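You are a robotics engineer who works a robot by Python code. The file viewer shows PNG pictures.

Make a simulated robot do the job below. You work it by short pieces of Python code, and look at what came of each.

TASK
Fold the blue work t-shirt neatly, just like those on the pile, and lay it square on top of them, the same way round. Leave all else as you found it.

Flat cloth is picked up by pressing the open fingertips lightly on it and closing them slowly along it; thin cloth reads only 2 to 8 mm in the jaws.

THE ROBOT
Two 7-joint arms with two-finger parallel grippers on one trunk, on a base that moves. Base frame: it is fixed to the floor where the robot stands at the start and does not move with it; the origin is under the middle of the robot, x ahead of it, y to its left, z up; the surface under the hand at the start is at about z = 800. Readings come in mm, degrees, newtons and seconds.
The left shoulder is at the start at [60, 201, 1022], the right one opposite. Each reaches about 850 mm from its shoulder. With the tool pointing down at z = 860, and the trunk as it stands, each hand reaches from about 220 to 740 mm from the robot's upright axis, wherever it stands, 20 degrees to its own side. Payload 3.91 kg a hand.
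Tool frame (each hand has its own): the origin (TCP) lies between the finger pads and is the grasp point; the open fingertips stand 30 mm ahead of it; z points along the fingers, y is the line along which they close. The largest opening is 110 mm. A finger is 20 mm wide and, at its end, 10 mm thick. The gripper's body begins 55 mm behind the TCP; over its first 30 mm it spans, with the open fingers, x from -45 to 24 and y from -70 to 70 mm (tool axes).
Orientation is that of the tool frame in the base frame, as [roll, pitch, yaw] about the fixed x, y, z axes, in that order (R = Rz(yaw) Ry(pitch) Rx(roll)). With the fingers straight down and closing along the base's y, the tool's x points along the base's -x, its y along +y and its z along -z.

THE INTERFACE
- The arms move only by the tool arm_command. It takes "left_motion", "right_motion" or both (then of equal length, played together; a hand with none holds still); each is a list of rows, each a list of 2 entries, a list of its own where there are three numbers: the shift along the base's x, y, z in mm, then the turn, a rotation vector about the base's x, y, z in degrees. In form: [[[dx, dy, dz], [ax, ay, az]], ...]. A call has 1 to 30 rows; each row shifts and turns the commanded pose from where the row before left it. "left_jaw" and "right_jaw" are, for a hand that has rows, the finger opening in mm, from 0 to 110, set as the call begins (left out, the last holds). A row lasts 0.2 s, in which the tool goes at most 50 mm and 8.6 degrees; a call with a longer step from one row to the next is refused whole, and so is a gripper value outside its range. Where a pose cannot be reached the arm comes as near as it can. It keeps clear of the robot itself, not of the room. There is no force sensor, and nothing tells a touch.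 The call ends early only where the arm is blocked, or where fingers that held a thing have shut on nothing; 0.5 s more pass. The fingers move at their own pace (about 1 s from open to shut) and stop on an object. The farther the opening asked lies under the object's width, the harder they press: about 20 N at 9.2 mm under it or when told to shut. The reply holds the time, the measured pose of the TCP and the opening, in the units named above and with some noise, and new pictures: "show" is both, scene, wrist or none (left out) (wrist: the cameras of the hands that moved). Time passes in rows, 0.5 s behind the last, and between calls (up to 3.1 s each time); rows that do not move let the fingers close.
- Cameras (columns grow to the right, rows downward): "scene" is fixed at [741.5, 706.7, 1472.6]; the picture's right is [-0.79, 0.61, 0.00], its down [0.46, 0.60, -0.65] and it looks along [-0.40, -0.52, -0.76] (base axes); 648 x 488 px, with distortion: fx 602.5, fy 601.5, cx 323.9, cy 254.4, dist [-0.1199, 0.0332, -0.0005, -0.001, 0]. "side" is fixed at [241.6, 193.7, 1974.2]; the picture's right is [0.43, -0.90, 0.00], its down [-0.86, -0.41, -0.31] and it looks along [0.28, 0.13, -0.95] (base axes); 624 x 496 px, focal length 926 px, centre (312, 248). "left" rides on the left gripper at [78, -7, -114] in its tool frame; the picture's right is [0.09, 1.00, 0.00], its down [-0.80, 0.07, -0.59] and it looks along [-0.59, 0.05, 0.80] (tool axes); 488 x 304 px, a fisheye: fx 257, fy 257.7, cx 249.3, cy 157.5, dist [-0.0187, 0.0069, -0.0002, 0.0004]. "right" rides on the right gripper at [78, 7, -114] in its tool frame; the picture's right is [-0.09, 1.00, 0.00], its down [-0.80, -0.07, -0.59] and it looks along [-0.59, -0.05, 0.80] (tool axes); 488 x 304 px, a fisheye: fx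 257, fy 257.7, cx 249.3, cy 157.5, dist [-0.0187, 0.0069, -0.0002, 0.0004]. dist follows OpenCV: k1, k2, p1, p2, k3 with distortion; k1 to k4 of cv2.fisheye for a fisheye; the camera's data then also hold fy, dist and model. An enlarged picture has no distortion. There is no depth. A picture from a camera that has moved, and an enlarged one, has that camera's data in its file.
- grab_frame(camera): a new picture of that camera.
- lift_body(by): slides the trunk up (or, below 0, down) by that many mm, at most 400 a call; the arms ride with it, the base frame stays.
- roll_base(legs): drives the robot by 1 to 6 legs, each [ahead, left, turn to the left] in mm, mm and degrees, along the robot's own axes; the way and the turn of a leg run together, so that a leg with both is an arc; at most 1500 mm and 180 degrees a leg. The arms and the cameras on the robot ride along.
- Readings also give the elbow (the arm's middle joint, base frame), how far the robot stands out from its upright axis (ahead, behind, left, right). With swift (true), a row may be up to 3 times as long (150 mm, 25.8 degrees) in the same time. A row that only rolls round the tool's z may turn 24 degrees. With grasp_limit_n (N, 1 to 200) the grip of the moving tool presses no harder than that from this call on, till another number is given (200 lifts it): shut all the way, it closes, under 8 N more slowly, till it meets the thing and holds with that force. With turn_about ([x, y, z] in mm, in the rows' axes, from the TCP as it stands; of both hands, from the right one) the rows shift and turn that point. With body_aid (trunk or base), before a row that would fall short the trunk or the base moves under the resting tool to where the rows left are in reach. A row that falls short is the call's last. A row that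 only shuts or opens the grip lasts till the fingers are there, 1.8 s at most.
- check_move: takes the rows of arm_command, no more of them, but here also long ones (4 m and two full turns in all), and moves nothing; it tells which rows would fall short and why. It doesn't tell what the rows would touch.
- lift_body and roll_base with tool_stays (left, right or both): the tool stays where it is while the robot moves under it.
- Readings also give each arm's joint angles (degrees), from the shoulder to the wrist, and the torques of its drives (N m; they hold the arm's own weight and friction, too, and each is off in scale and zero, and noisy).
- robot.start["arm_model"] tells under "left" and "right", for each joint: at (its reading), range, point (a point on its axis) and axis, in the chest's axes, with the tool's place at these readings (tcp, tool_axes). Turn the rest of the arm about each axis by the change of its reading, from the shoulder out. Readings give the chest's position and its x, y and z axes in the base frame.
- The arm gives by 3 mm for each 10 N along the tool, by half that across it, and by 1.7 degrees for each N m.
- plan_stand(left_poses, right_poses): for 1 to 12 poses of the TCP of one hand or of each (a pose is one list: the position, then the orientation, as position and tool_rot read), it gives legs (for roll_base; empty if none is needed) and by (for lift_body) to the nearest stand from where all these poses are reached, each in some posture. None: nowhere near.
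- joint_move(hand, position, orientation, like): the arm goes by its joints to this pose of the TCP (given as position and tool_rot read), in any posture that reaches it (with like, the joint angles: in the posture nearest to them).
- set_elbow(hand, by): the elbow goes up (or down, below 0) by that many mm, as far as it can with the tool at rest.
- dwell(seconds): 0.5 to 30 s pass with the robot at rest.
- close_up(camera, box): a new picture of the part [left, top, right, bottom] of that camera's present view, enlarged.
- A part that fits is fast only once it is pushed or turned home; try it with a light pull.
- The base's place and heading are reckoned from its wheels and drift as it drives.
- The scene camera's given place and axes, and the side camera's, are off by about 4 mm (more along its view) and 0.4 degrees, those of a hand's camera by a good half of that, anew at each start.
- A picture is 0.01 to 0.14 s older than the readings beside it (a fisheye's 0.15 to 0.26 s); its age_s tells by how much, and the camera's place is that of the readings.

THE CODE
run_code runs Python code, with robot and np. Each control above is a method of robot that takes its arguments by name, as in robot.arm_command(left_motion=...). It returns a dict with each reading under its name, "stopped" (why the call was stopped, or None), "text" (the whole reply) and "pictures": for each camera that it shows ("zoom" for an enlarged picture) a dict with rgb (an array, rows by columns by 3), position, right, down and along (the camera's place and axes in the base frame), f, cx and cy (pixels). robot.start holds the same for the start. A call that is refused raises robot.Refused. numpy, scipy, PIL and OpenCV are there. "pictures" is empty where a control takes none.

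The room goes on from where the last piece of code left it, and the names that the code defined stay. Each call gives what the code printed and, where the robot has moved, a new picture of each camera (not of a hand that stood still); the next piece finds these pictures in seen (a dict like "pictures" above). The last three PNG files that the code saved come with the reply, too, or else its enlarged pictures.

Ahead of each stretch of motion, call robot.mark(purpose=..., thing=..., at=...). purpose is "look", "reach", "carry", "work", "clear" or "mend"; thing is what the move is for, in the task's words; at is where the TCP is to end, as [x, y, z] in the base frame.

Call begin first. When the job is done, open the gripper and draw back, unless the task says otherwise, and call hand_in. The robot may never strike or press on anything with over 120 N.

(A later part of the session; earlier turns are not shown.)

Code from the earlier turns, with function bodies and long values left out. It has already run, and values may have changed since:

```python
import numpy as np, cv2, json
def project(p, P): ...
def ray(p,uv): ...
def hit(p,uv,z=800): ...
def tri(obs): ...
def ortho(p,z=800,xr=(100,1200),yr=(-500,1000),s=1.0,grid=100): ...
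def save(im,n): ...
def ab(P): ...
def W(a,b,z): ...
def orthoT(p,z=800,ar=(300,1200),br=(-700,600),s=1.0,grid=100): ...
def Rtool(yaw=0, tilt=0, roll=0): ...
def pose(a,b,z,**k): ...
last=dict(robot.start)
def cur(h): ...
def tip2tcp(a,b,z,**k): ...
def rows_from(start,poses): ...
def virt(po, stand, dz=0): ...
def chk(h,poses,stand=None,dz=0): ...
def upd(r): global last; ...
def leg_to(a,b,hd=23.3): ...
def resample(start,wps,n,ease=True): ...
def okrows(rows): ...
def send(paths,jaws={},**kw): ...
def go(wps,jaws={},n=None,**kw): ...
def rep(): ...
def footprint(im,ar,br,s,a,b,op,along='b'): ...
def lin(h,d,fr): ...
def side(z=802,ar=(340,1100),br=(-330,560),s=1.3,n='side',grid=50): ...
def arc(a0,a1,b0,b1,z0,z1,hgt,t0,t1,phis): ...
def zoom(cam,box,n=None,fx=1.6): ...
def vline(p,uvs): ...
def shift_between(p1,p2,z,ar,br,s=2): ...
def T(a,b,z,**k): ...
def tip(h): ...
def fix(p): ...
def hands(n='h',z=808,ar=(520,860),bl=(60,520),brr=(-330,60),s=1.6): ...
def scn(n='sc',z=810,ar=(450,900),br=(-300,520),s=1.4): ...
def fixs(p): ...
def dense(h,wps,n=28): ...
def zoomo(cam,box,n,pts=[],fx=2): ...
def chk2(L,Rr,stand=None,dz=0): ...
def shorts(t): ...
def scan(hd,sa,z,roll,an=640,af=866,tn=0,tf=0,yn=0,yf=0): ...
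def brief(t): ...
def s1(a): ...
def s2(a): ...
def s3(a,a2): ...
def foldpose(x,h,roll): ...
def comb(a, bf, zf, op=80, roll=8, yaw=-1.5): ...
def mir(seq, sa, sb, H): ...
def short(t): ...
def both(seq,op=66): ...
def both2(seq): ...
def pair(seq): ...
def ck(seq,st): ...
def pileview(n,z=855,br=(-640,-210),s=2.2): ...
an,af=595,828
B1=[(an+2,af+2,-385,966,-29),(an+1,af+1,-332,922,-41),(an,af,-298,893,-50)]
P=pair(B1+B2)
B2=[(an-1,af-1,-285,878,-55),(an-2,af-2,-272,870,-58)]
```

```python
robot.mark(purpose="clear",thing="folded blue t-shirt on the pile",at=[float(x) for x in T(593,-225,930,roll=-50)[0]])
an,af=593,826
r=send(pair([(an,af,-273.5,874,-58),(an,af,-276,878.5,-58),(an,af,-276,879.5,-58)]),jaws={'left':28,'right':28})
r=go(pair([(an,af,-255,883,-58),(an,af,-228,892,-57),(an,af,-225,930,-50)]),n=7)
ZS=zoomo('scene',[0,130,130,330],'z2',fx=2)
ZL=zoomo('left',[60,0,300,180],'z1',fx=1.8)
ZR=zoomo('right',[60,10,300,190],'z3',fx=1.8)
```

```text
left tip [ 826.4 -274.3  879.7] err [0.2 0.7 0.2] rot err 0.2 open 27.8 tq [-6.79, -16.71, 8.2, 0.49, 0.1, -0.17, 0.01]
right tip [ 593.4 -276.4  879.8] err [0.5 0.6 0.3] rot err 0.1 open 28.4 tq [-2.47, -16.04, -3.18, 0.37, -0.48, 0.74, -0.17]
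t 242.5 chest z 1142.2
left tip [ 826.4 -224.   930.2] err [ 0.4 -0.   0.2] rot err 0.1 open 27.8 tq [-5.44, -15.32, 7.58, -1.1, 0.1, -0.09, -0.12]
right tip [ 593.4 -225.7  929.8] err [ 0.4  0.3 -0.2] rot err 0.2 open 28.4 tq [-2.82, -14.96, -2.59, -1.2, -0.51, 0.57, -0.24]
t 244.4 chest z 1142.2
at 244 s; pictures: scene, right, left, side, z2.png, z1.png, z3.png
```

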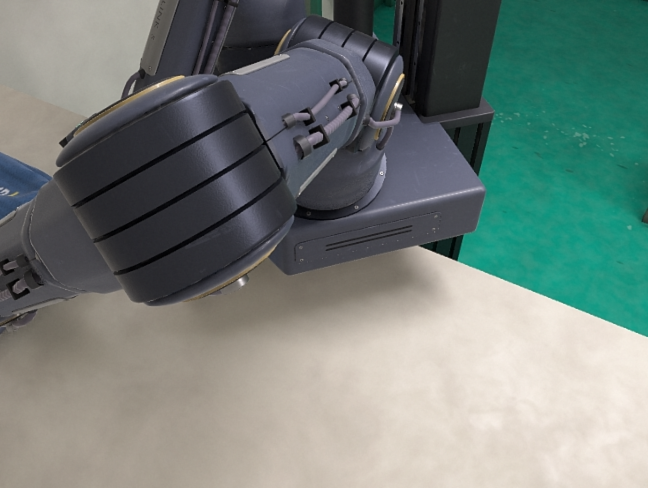

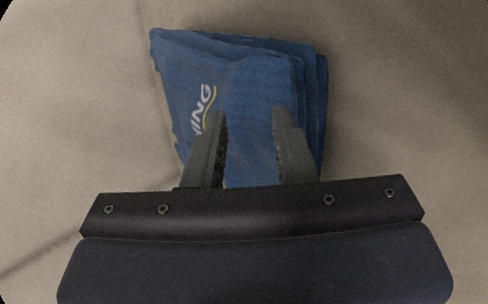

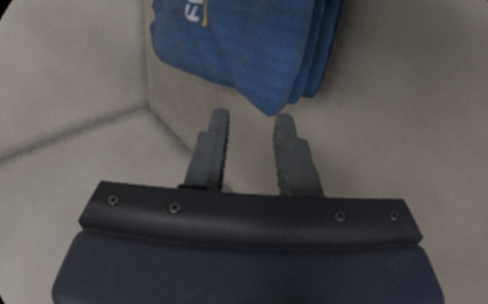

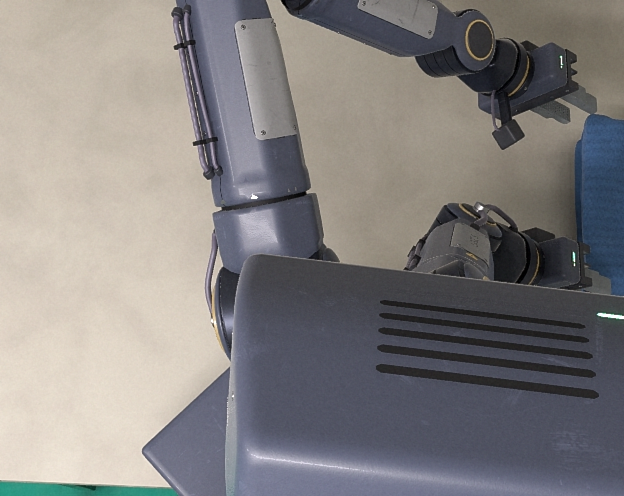

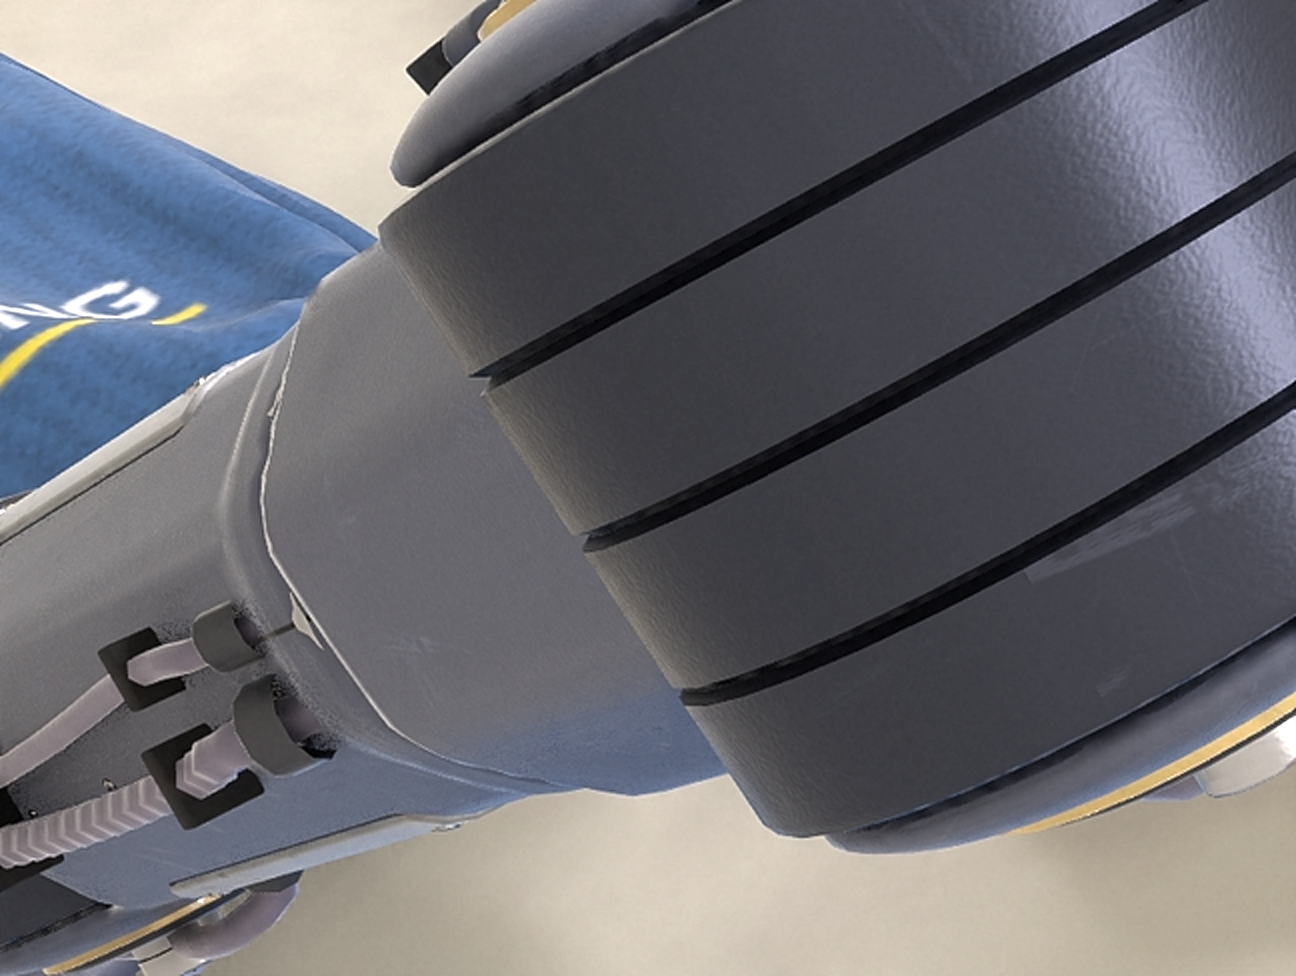

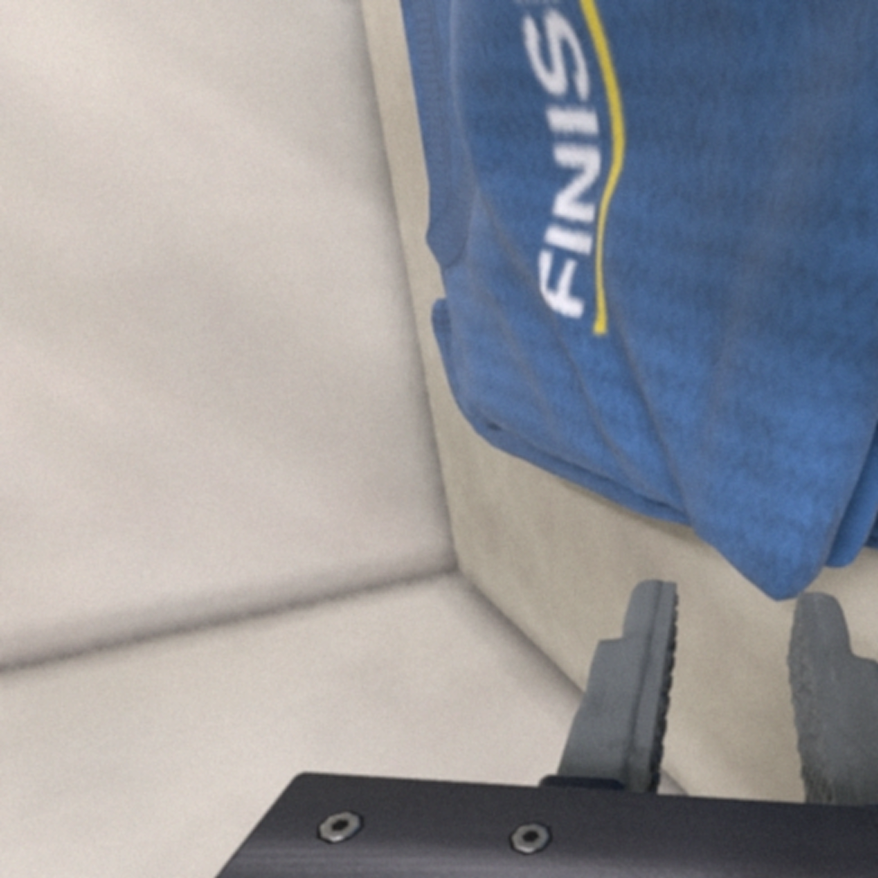

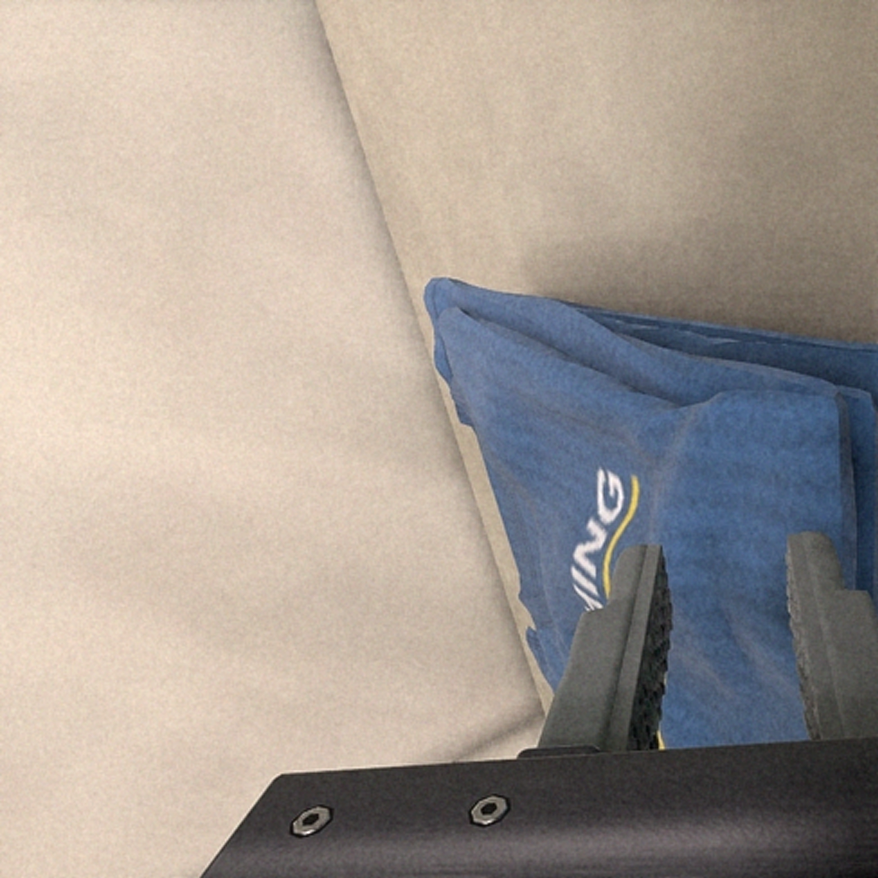

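```python
wl=[T(800,-205,1010,roll=-35),T(715,-160,1110,roll=-18)]
wr=[T(600,-270,1010,roll=-30),T(640,-400,1130,roll=-8)]
print(brief(chk2(dense('left',wl,10),dense('right',wr,10))))
r=go({'left':wl,'right':wr},jaws={'left':70,'right':70},n=10)
l=fix(robot.grab_frame(camera='left')['pictures']['left']); rr=fix(robot.grab_frame(camera='right')['pictures']['right'])
def box_of(p,z=875):
    q=project(p,np.array([W(a,b,z) for a in (545,875) for b in (-225,-625)]))
    return [int(max(0,q[:,0].min())),int(max(0,q[:,1].min())),int(min(488,q[:,0].max())),int(min(304,q[:,1].max()))]
FL_=zoomo('left',box_of(l),'z1',fx=2); FR_=zoomo('right',box_of(rr),'z3',fx=2)
im=np.hstack([orthoT(FL_,875,(530,890),(-640,-210),1.7,50),orthoT(FR_,875,(530,890),(-640,-210),1.7,50)])
save(np.clip(im.astype(float)*1.3,0,255).astype(np.uint8),'h')
```

```text
every row is in reach
left tip [ 715.7 -159.8 1110.8] err [0.6 0.2 0.8] rot err 0.3 open 70.2 tq [-3.34, -7.59, 3.57, -4.29, 0.35, -0.37, -0.15]
right tip [ 639.9 -399.6 1130.1] err [-0.1  0.4  0.1] rot err 0.0 open 69.9 tq [-5.24, -13.16, 1.15, -5.25, -0.29, -0.25, -0.21]
t 246.9 chest z 1142.3
at 247 s; pictures: scene, right, left, side, z1.png, z3.png, h.png
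```

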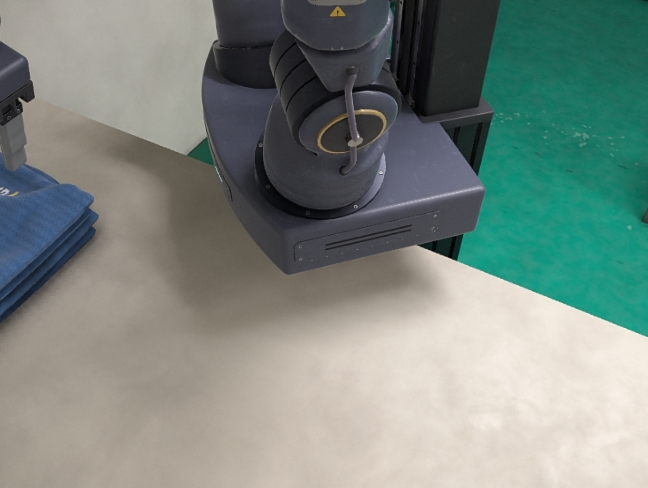

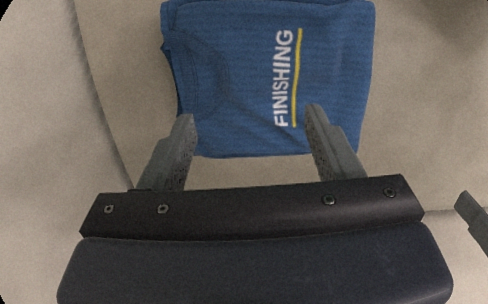

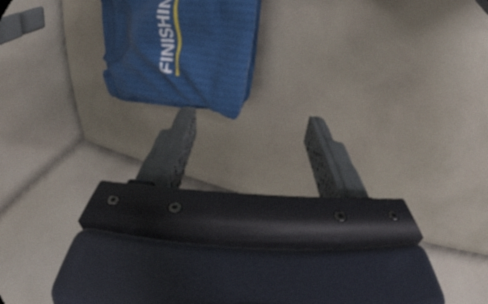

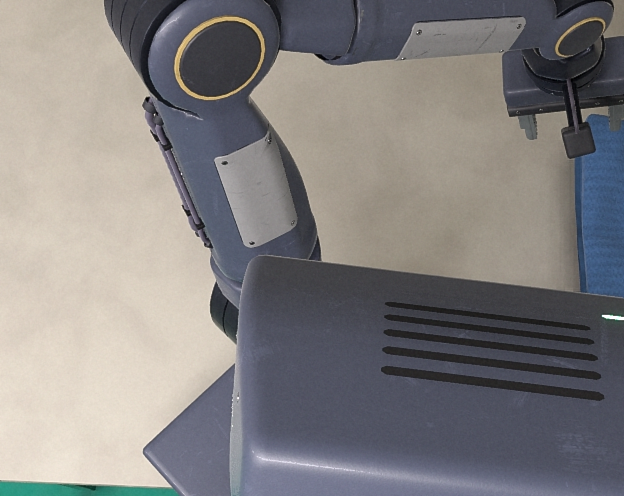

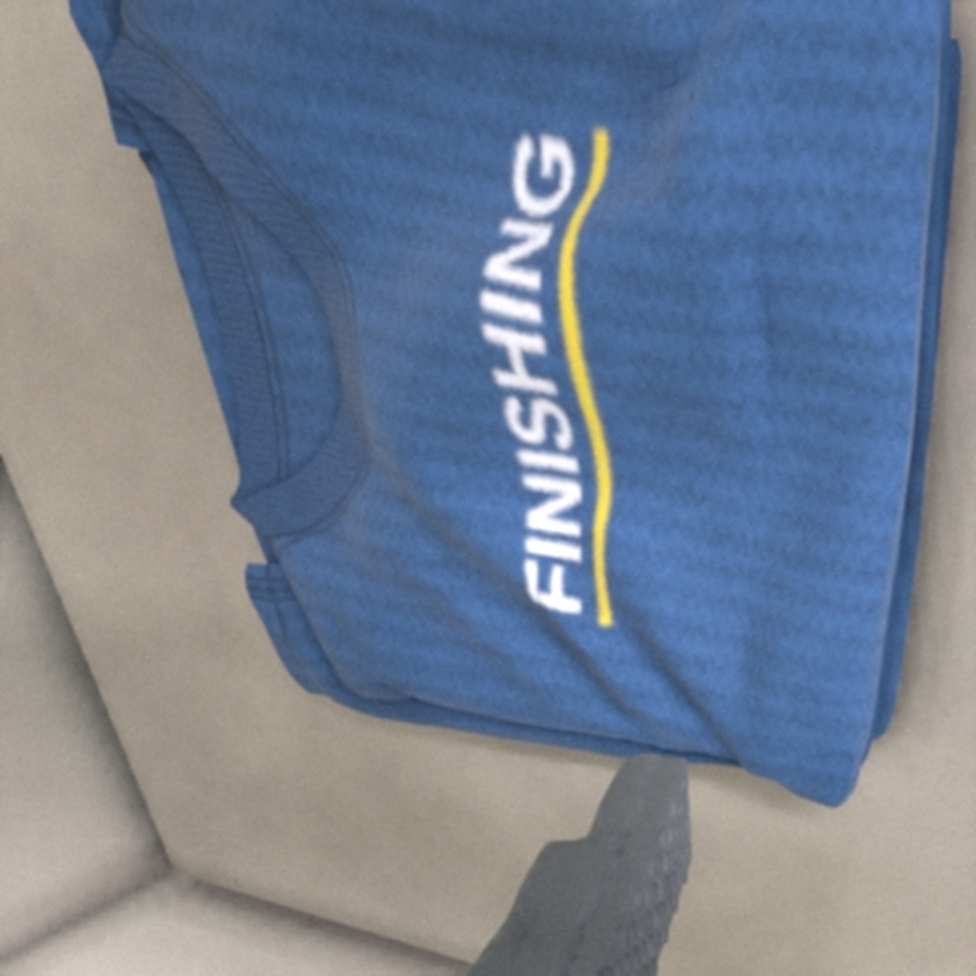

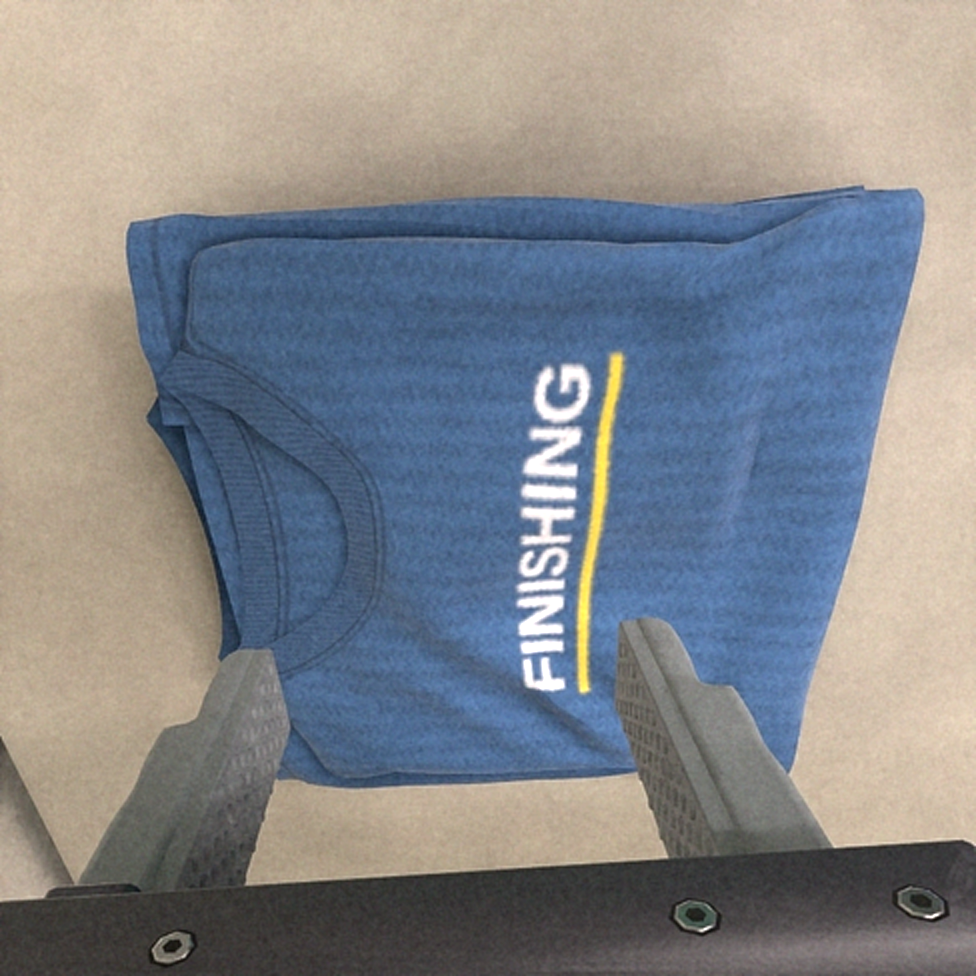

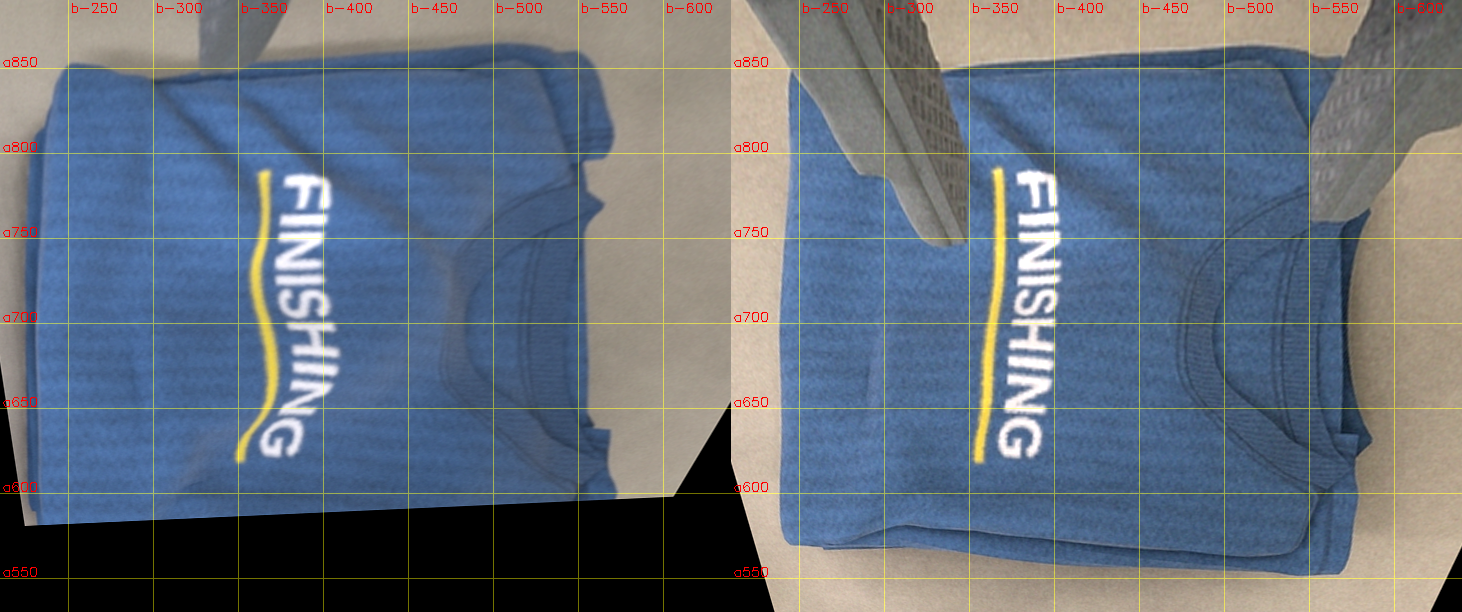

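```python
def t2(nm,ul,ur):
    print(nm,tri([(FL_,np.array(ul)/2),(FR_,np.array(ur)/2)]))
t2('yellow G end',(600,130),(617,354)); t2('yellow F end',(606,624),(584,691))
t2('flap corner',(137,148),(185,425))
t2('G top',(518,172),(537,395)); t2('H top-left',(495,376),(524,538)); t2('F top',(529,570),(523,662))
t2('collar inner seam start',(170,128),(208,412))
t2('far shoulder',(365,697),(345,773))
ZS=zoomo('scene',[0,150,130,330],'z2',fx=2)
p=side(z=870,ar=(600,900),br=(-330,-180),s=3)
print(ab(FL_['position']),ab(FR_['position']))
```

```text
yellow G end (array([708.7, -80.8, 869.3]), [array([-0.1,  1. ]), array([ 0.2, -0.7])])
yellow F end (array([871.2, -23.4, 873.3]), [array([-0.3,  0.9]), array([ 0.2, -0.7])])
flap corner (array([ 812.9, -274.1,  862.4]), [array([ 0.2, -0.3]), array([-0. ,  0.3])])
G top (array([ 736.3, -108.4,  867.5]), [array([-0.2,  1.7]), array([ 0.3, -1.2])])
H top-left (array([796.7, -90.1, 885.8]), [array([ 0.1, -0.1]), array([-0. ,  0.1])])
F top (array([867.5, -63.2, 875.3]), [array([ 0.2, -0.4]), array([-0.1,  0.3])])
collar inner seam start (array([ 802.5, -265.3,  856.2]), [array([-0.2,  2.3]), array([ 0.2, -1.6])])
far shoulder (array([1000.6, -141.9,  860.7]), [array([ 0.3, -0.5]), array([-0.1,  0.4])])
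[ 638.4 -122.3 1250.2] [ 561.9 -372.  1271.3]
at 247 s; pictures: z2.png, side.png
```

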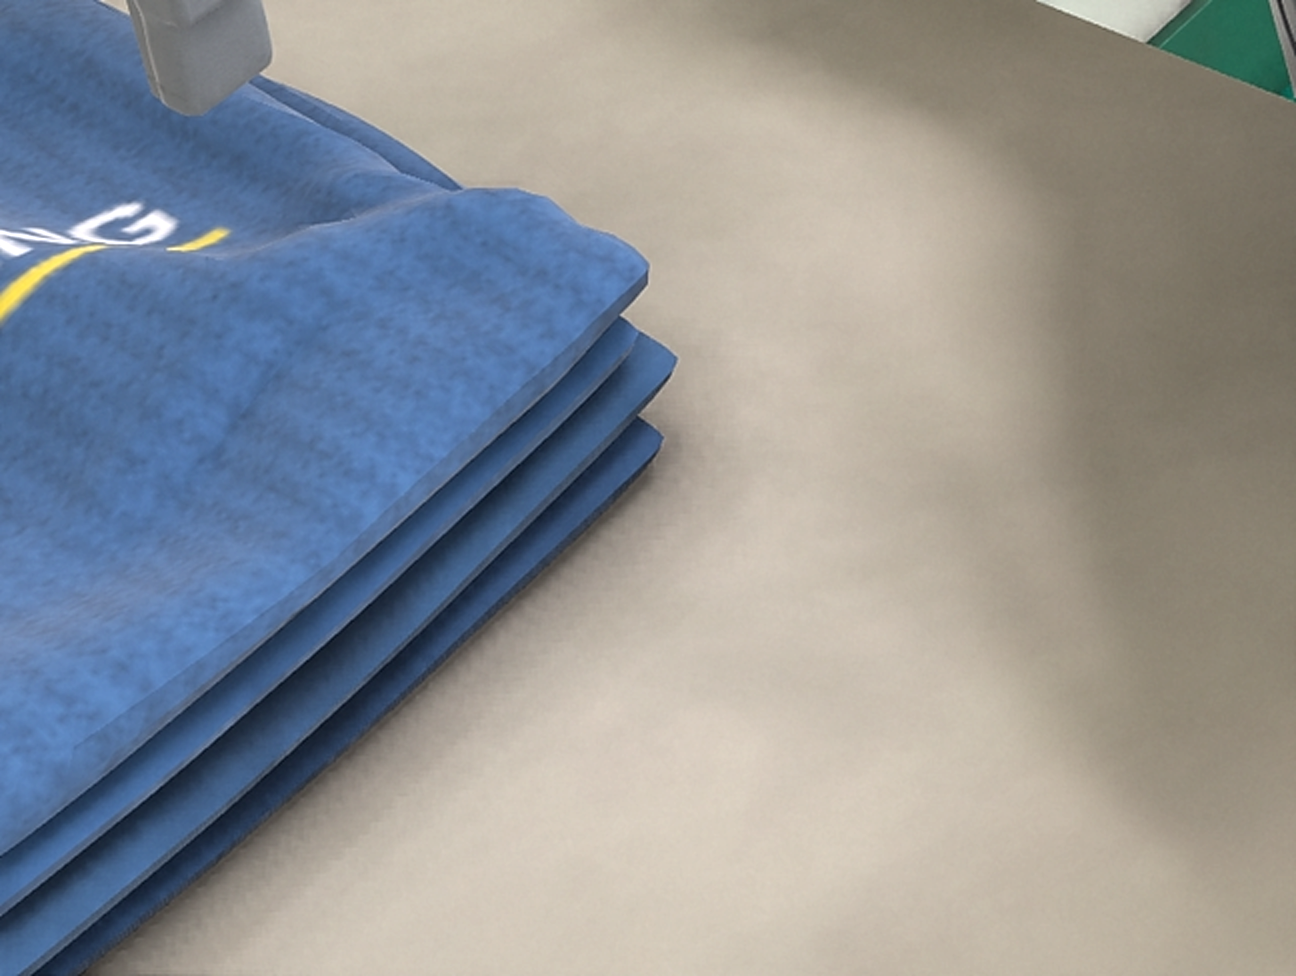

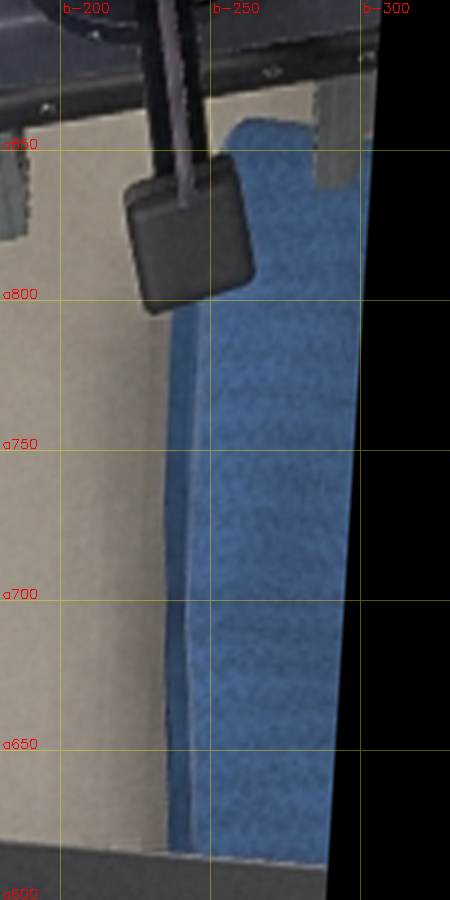

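```python
bc=-487
def sq(al,ar,z): return T(al,bc,z,tilt=-10),T(ar,bc,z,tilt=10)
S=[sq(895,530,960),sq(905,520,880),sq(903,522,846),sq(863,556,846),sq(895,528,850),sq(895,528,960)]
for st in [(324,-100,-44.3),(324,-140,-44.3),(330,-180,-44.3),(330,-220,-44.3)]:
    print(st,short(brief(chk2([s[0] for s in S],[s[1] for s in S],stand=st))))
```

```text
(324, -100, -44.3) left 1, 2, 3, 5, 6  6.0
(324, -140, -44.3) OK
(330, -180, -44.3) OK
(330, -220, -44.3) OK
at 247 s; pictures: scene, side
```

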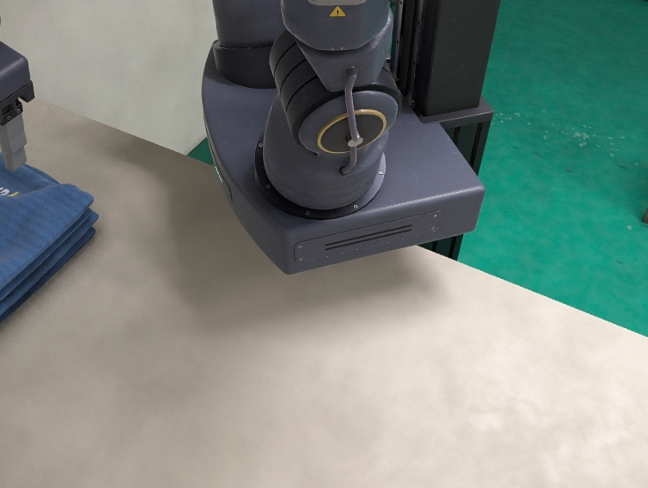

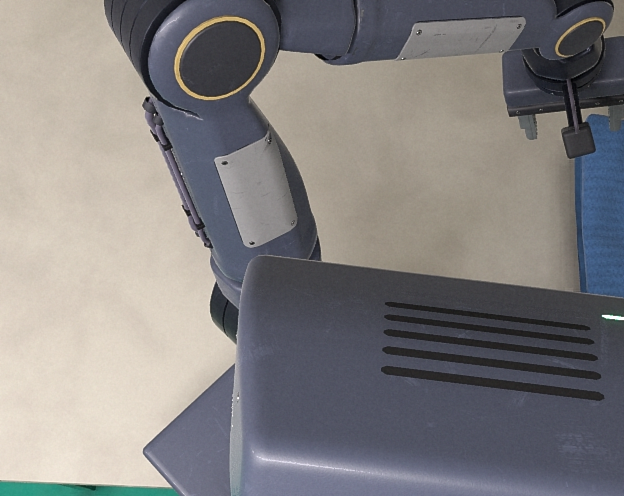

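```python
robot.mark(purpose="work",thing="blue t-shirt: square its sides on the pile",at=[float(x) for x in T(863,bc,846,tilt=-10)[0]])
leg=leg_to(326,-155,hd=last['robot x, y, heading'][2]); print(leg)
r=upd(robot.roll_base(legs=[leg]))
print(r['stopped'], ab(np.array(list(last['robot x, y, heading'][:2])+[0])))
CMD={h:cur(h) for h in ('left','right')}
wl=[T(850,-440,1010,tilt=-7,roll=-6),S[1][0]]
wr=[T(545,-510,1010,tilt=7,roll=-3),S[1][1]]
print(brief(chk2(dense('left',wl,10),dense('right',wr,10))))
r=go({'left':wl,'right':wr},jaws={'left':84,'right':84},n=11)
def edges(n,z=860):
    l=fix(robot.grab_frame(camera='left')['pictures']['left']); rr=fix(robot.grab_frame(camera='right')['pictures']['right'])
    im=np.vstack([np.clip(orthoT(l,z,(790,910),(-620,-230),3,20).astype(float)*1.5,0,255),np.clip(orthoT(rr,z,(520,640),(-620,-230),3,20).astype(float)*1.25,0,255)]).astype(np.uint8)
    save(im,n); return l,rr
E0=edges('e')
ZL=zoomo('left',[60,0,440,200],'z1',fx=1.8)
ZR=zoomo('right',[60,40,440,220],'z3',fx=1.8)
```

```text
[122.335971326382, -122.18557805541748, 0.0]
None [ 325.3 -154.3    0. ]
every row is in reach
left tip [ 905.7 -486.7  879.8] err [ 0.6  0.2 -0.1] rot err 0.3 open 84.1 tq [-9.95, -23.11, 2.96, -4.02, 0.32, 0.31, -0.07]
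right tip [ 520.4 -487.   880.3] err [0.4 0.  0.3] rot err 0.2 open 83.8 tq [-4.26, -11.76, 1.8, -1.28, -0.13, -0.23, -0.21]
t 252.1 chest z 1142.3
at 252 s; pictures: scene, right, left, side, e.png, z1.png, z3.png
```

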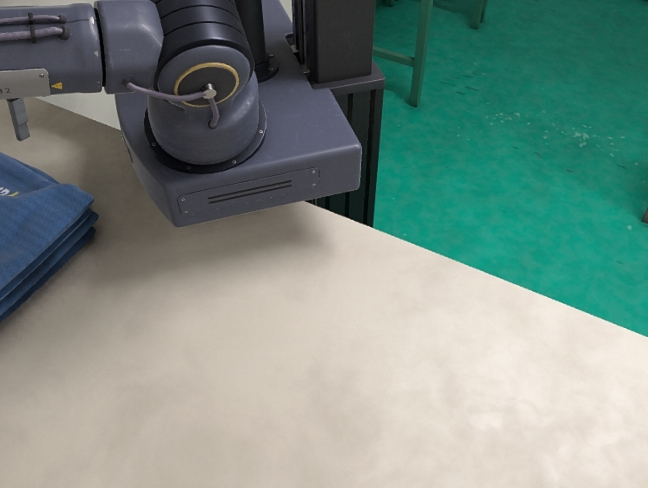

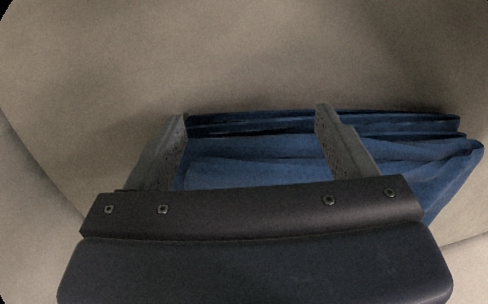

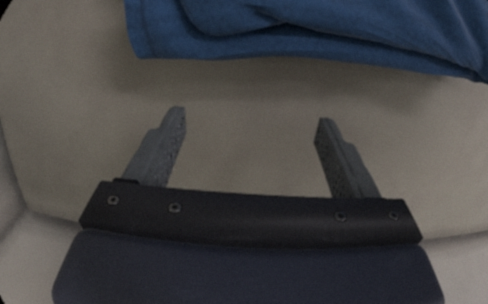

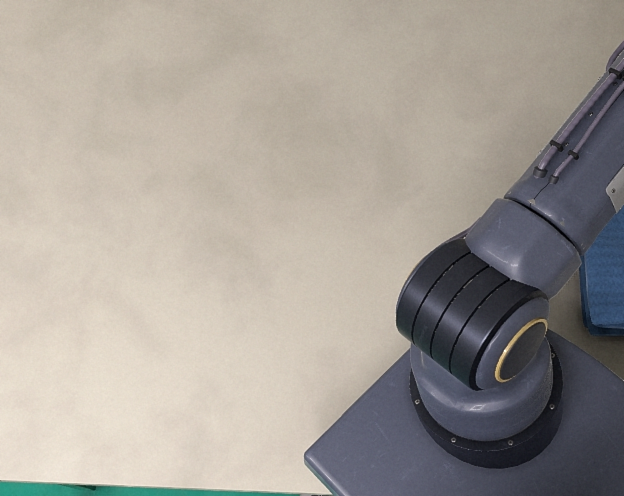

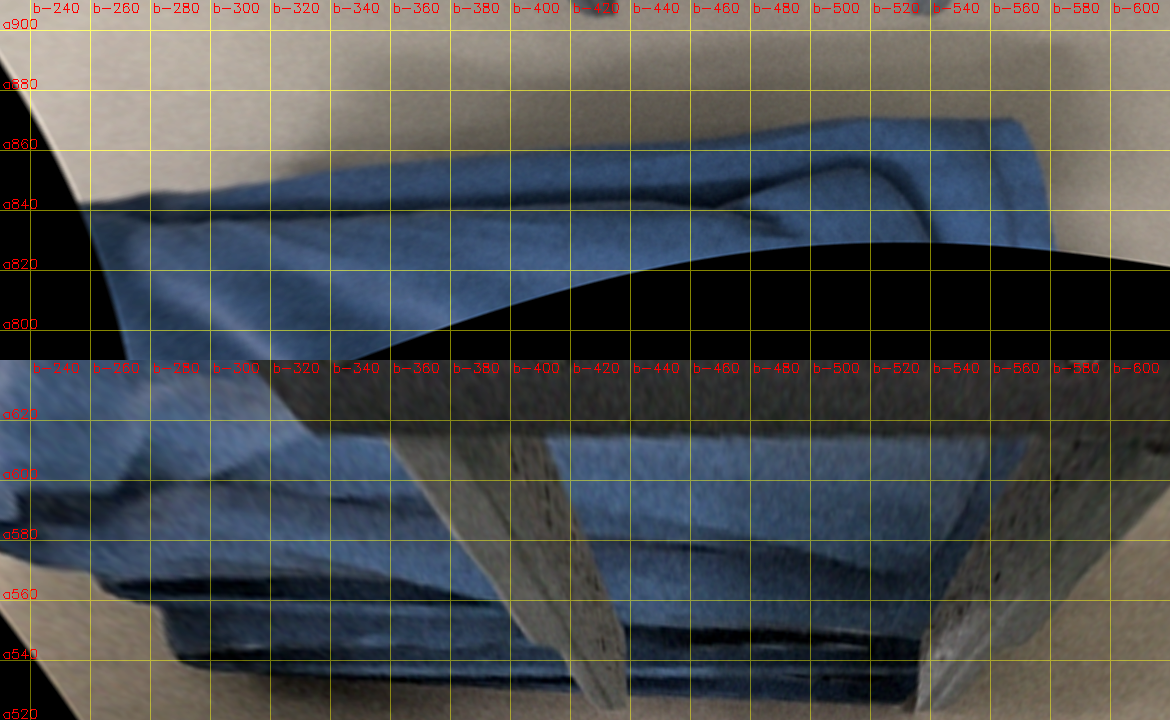

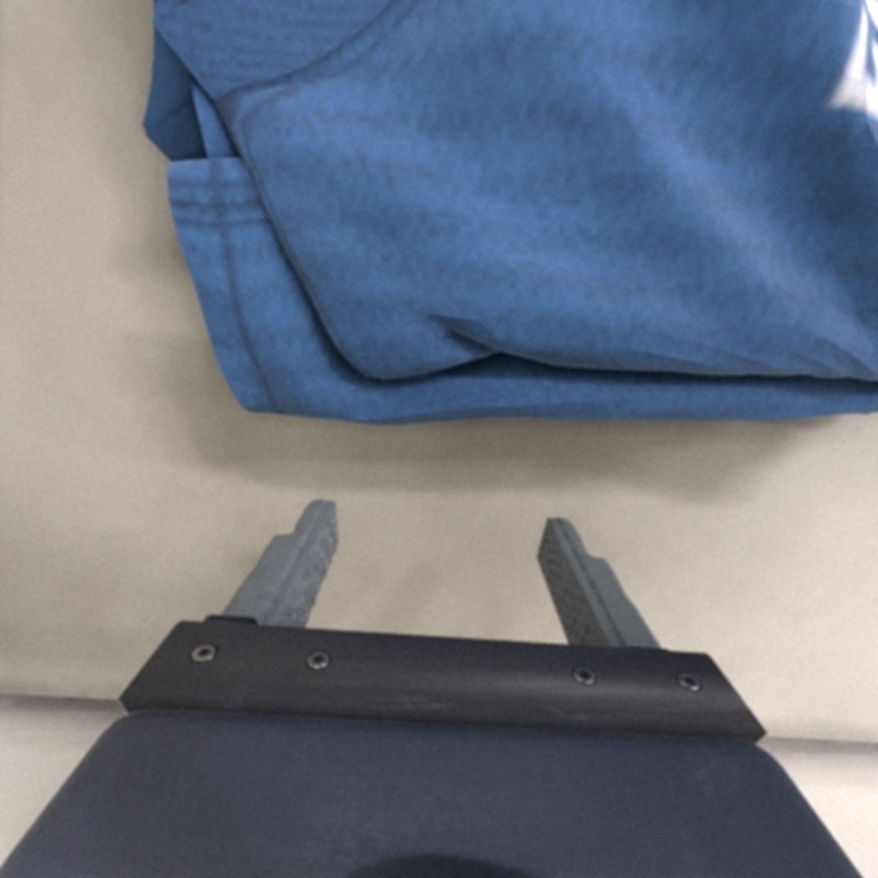

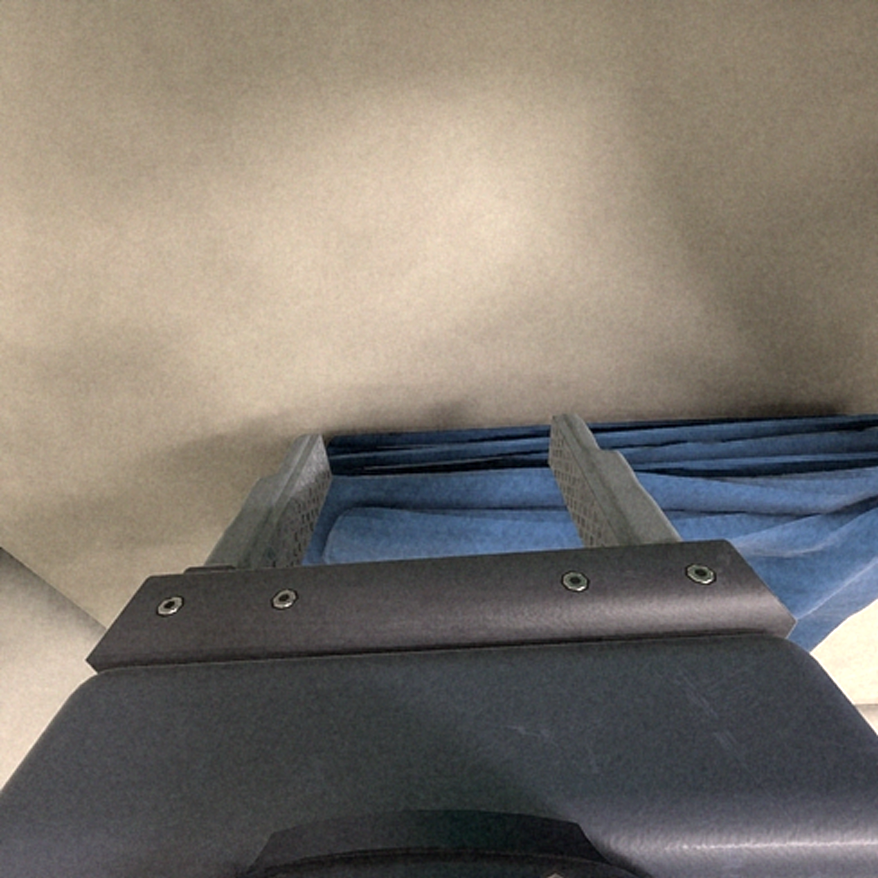

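```python
S2=[sq(899,525,848),sq(885,538,844),sq(872,548,844),sq(863,554,845)]
r=go({'left':[s[0] for s in S2],'right':[s[1] for s in S2]},n=10)
E1=edges('e')
ZL=zoomo('left',[60,0,440,200],'z1',fx=1.8)
ZR=zoomo('right',[100,30,440,200],'z3',fx=1.8)
```

```text
left tip [ 863.6 -486.8  845.3] err [0.5 0.1 0.4] rot err 0.3 open 84.1 tq [-10.14, -22.35, 3.55, -3.69, 0.39, 0.32, -0.07]
right tip [ 554.8 -486.2  844.4] err [ 0.8  0.9 -0.6] rot err 0.2 open 83.8 tq [-4.81, -13.36, 1.4, -1.37, -0.12, -0.42, -0.22]
t 254.5 chest z 1141.8
at 255 s; pictures: scene, right, left, side, e.png, z1.png, z3.png
```

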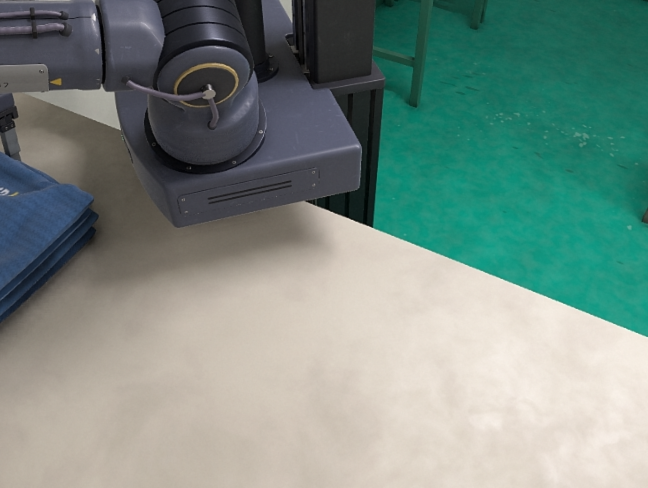

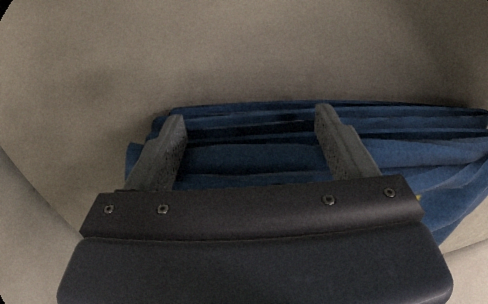

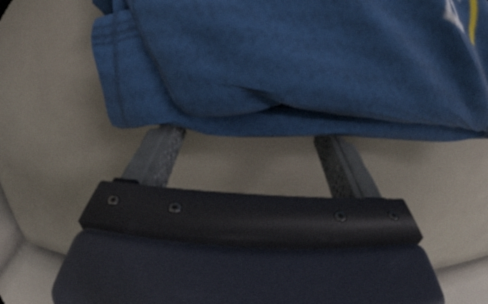

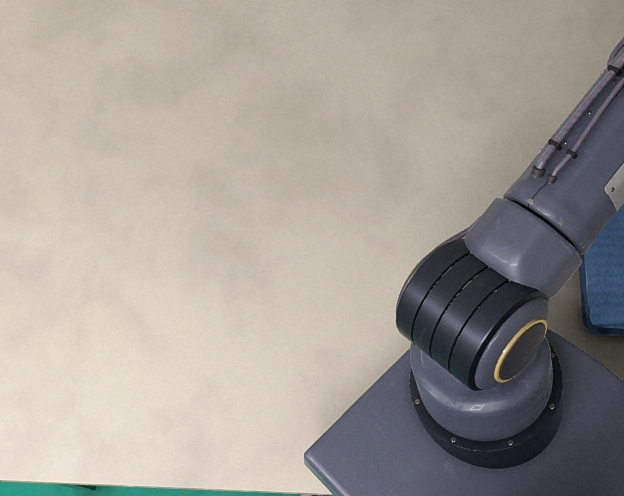

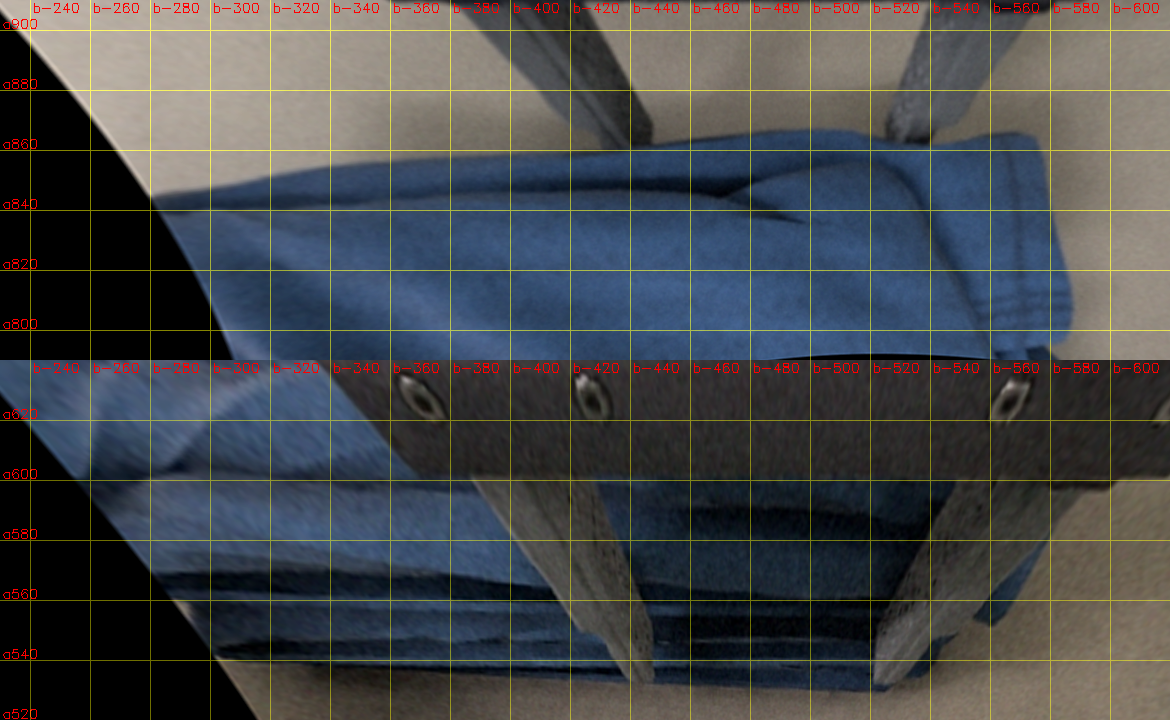

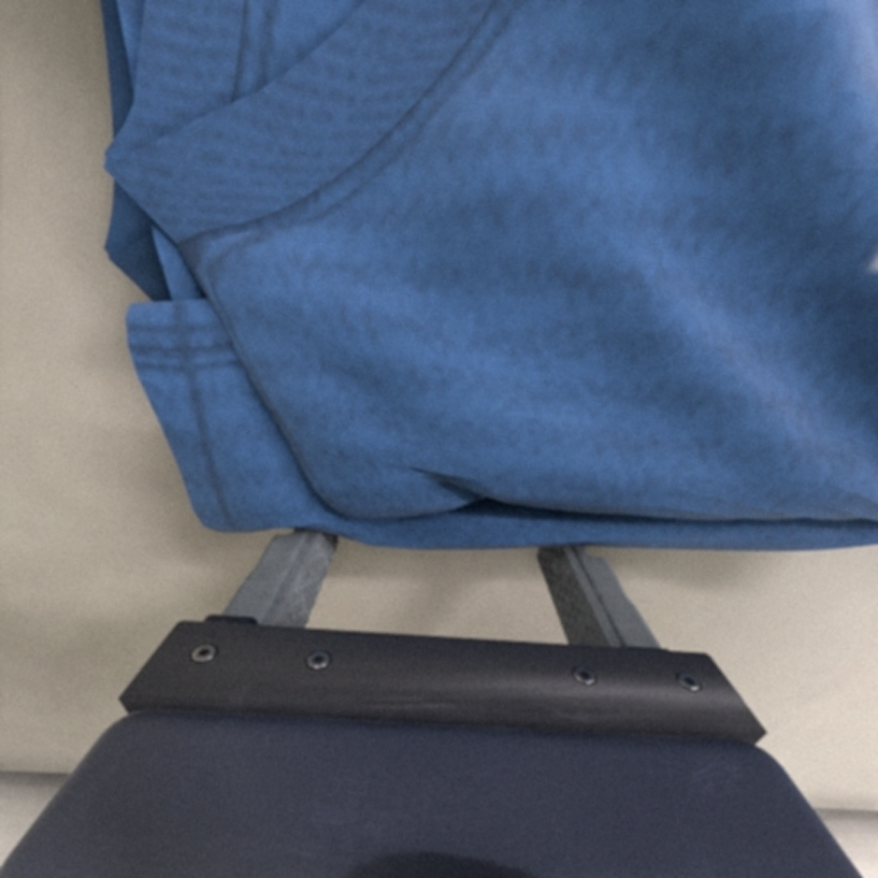

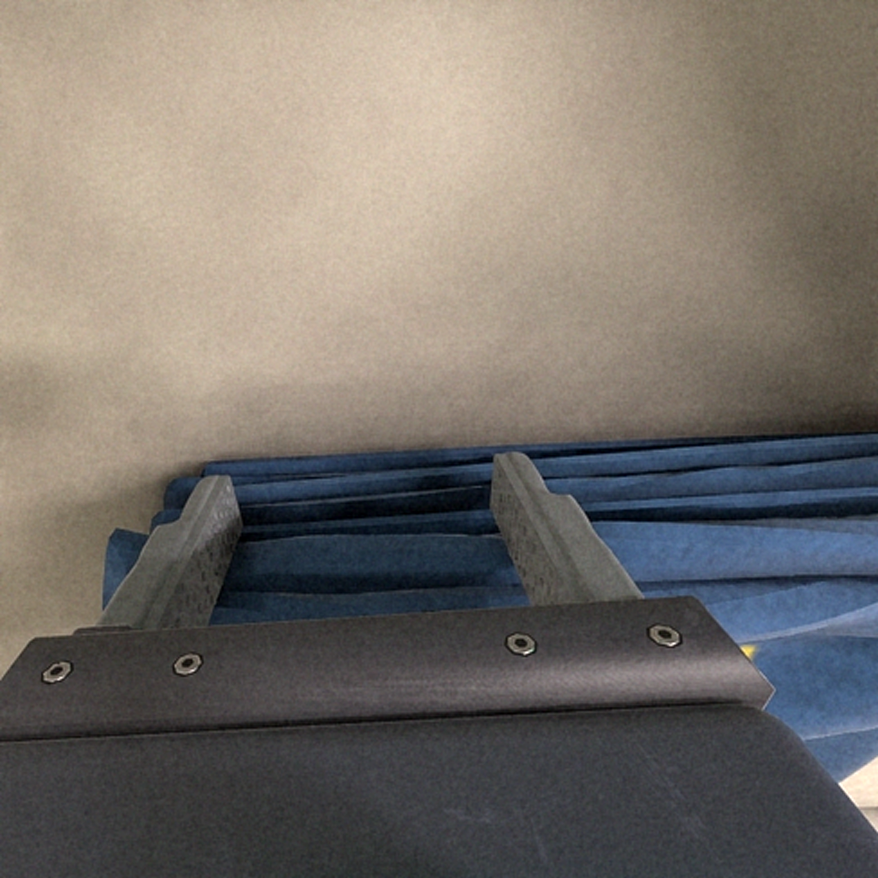

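```python
S3=[sq(863,554,856),sq(860,556,862),sq(852,563,862.5)]
r=go({'left':[s[0] for s in S3],'right':[s[1] for s in S3]},n=6)
E2=edges('e0',z=866)
S4=[sq(868,549,861),sq(888,532,866),sq(893,528,890)]
r=go({'left':[s[0] for s in S4],'right':[s[1] for s in S4]},n=6)
E3=edges('e',z=862)
ZL=zoomo('left',[60,0,440,200],'z1',fx=1.8)
```

```text
left tip [ 852.6 -486.9  862.6] err [0.5 0.1 0.2] rot err 0.3 open 84.1 tq [-9.49, -21.85, 3.91, -3.89, 0.4, 0.43, -0.13]
right tip [ 563.9 -486.7  862.2] err [ 0.9  0.4 -0.3] rot err 0.2 open 83.8 tq [-5.0, -12.87, 1.56, -1.12, -0.14, -0.41, -0.24]
t 256.6 chest z 1141.8
left tip [ 893.7 -486.8  889.8] err [ 0.6  0.1 -0.1] rot err 0.3 open 84.1 tq [-9.56, -23.07, 3.32, -3.66, 0.31, 0.35, -0.11]
right tip [ 528.1 -487.2  889.5] err [ 0.1 -0.1 -0.5] rot err 0.2 open 83.8 tq [-4.6, -11.56, 1.86, -1.78, -0.05, -0.2, -0.2]
t 258.2 chest z 1141.8
at 258 s; pictures: scene, right, left, side, e0.png, e.png, z1.png
```

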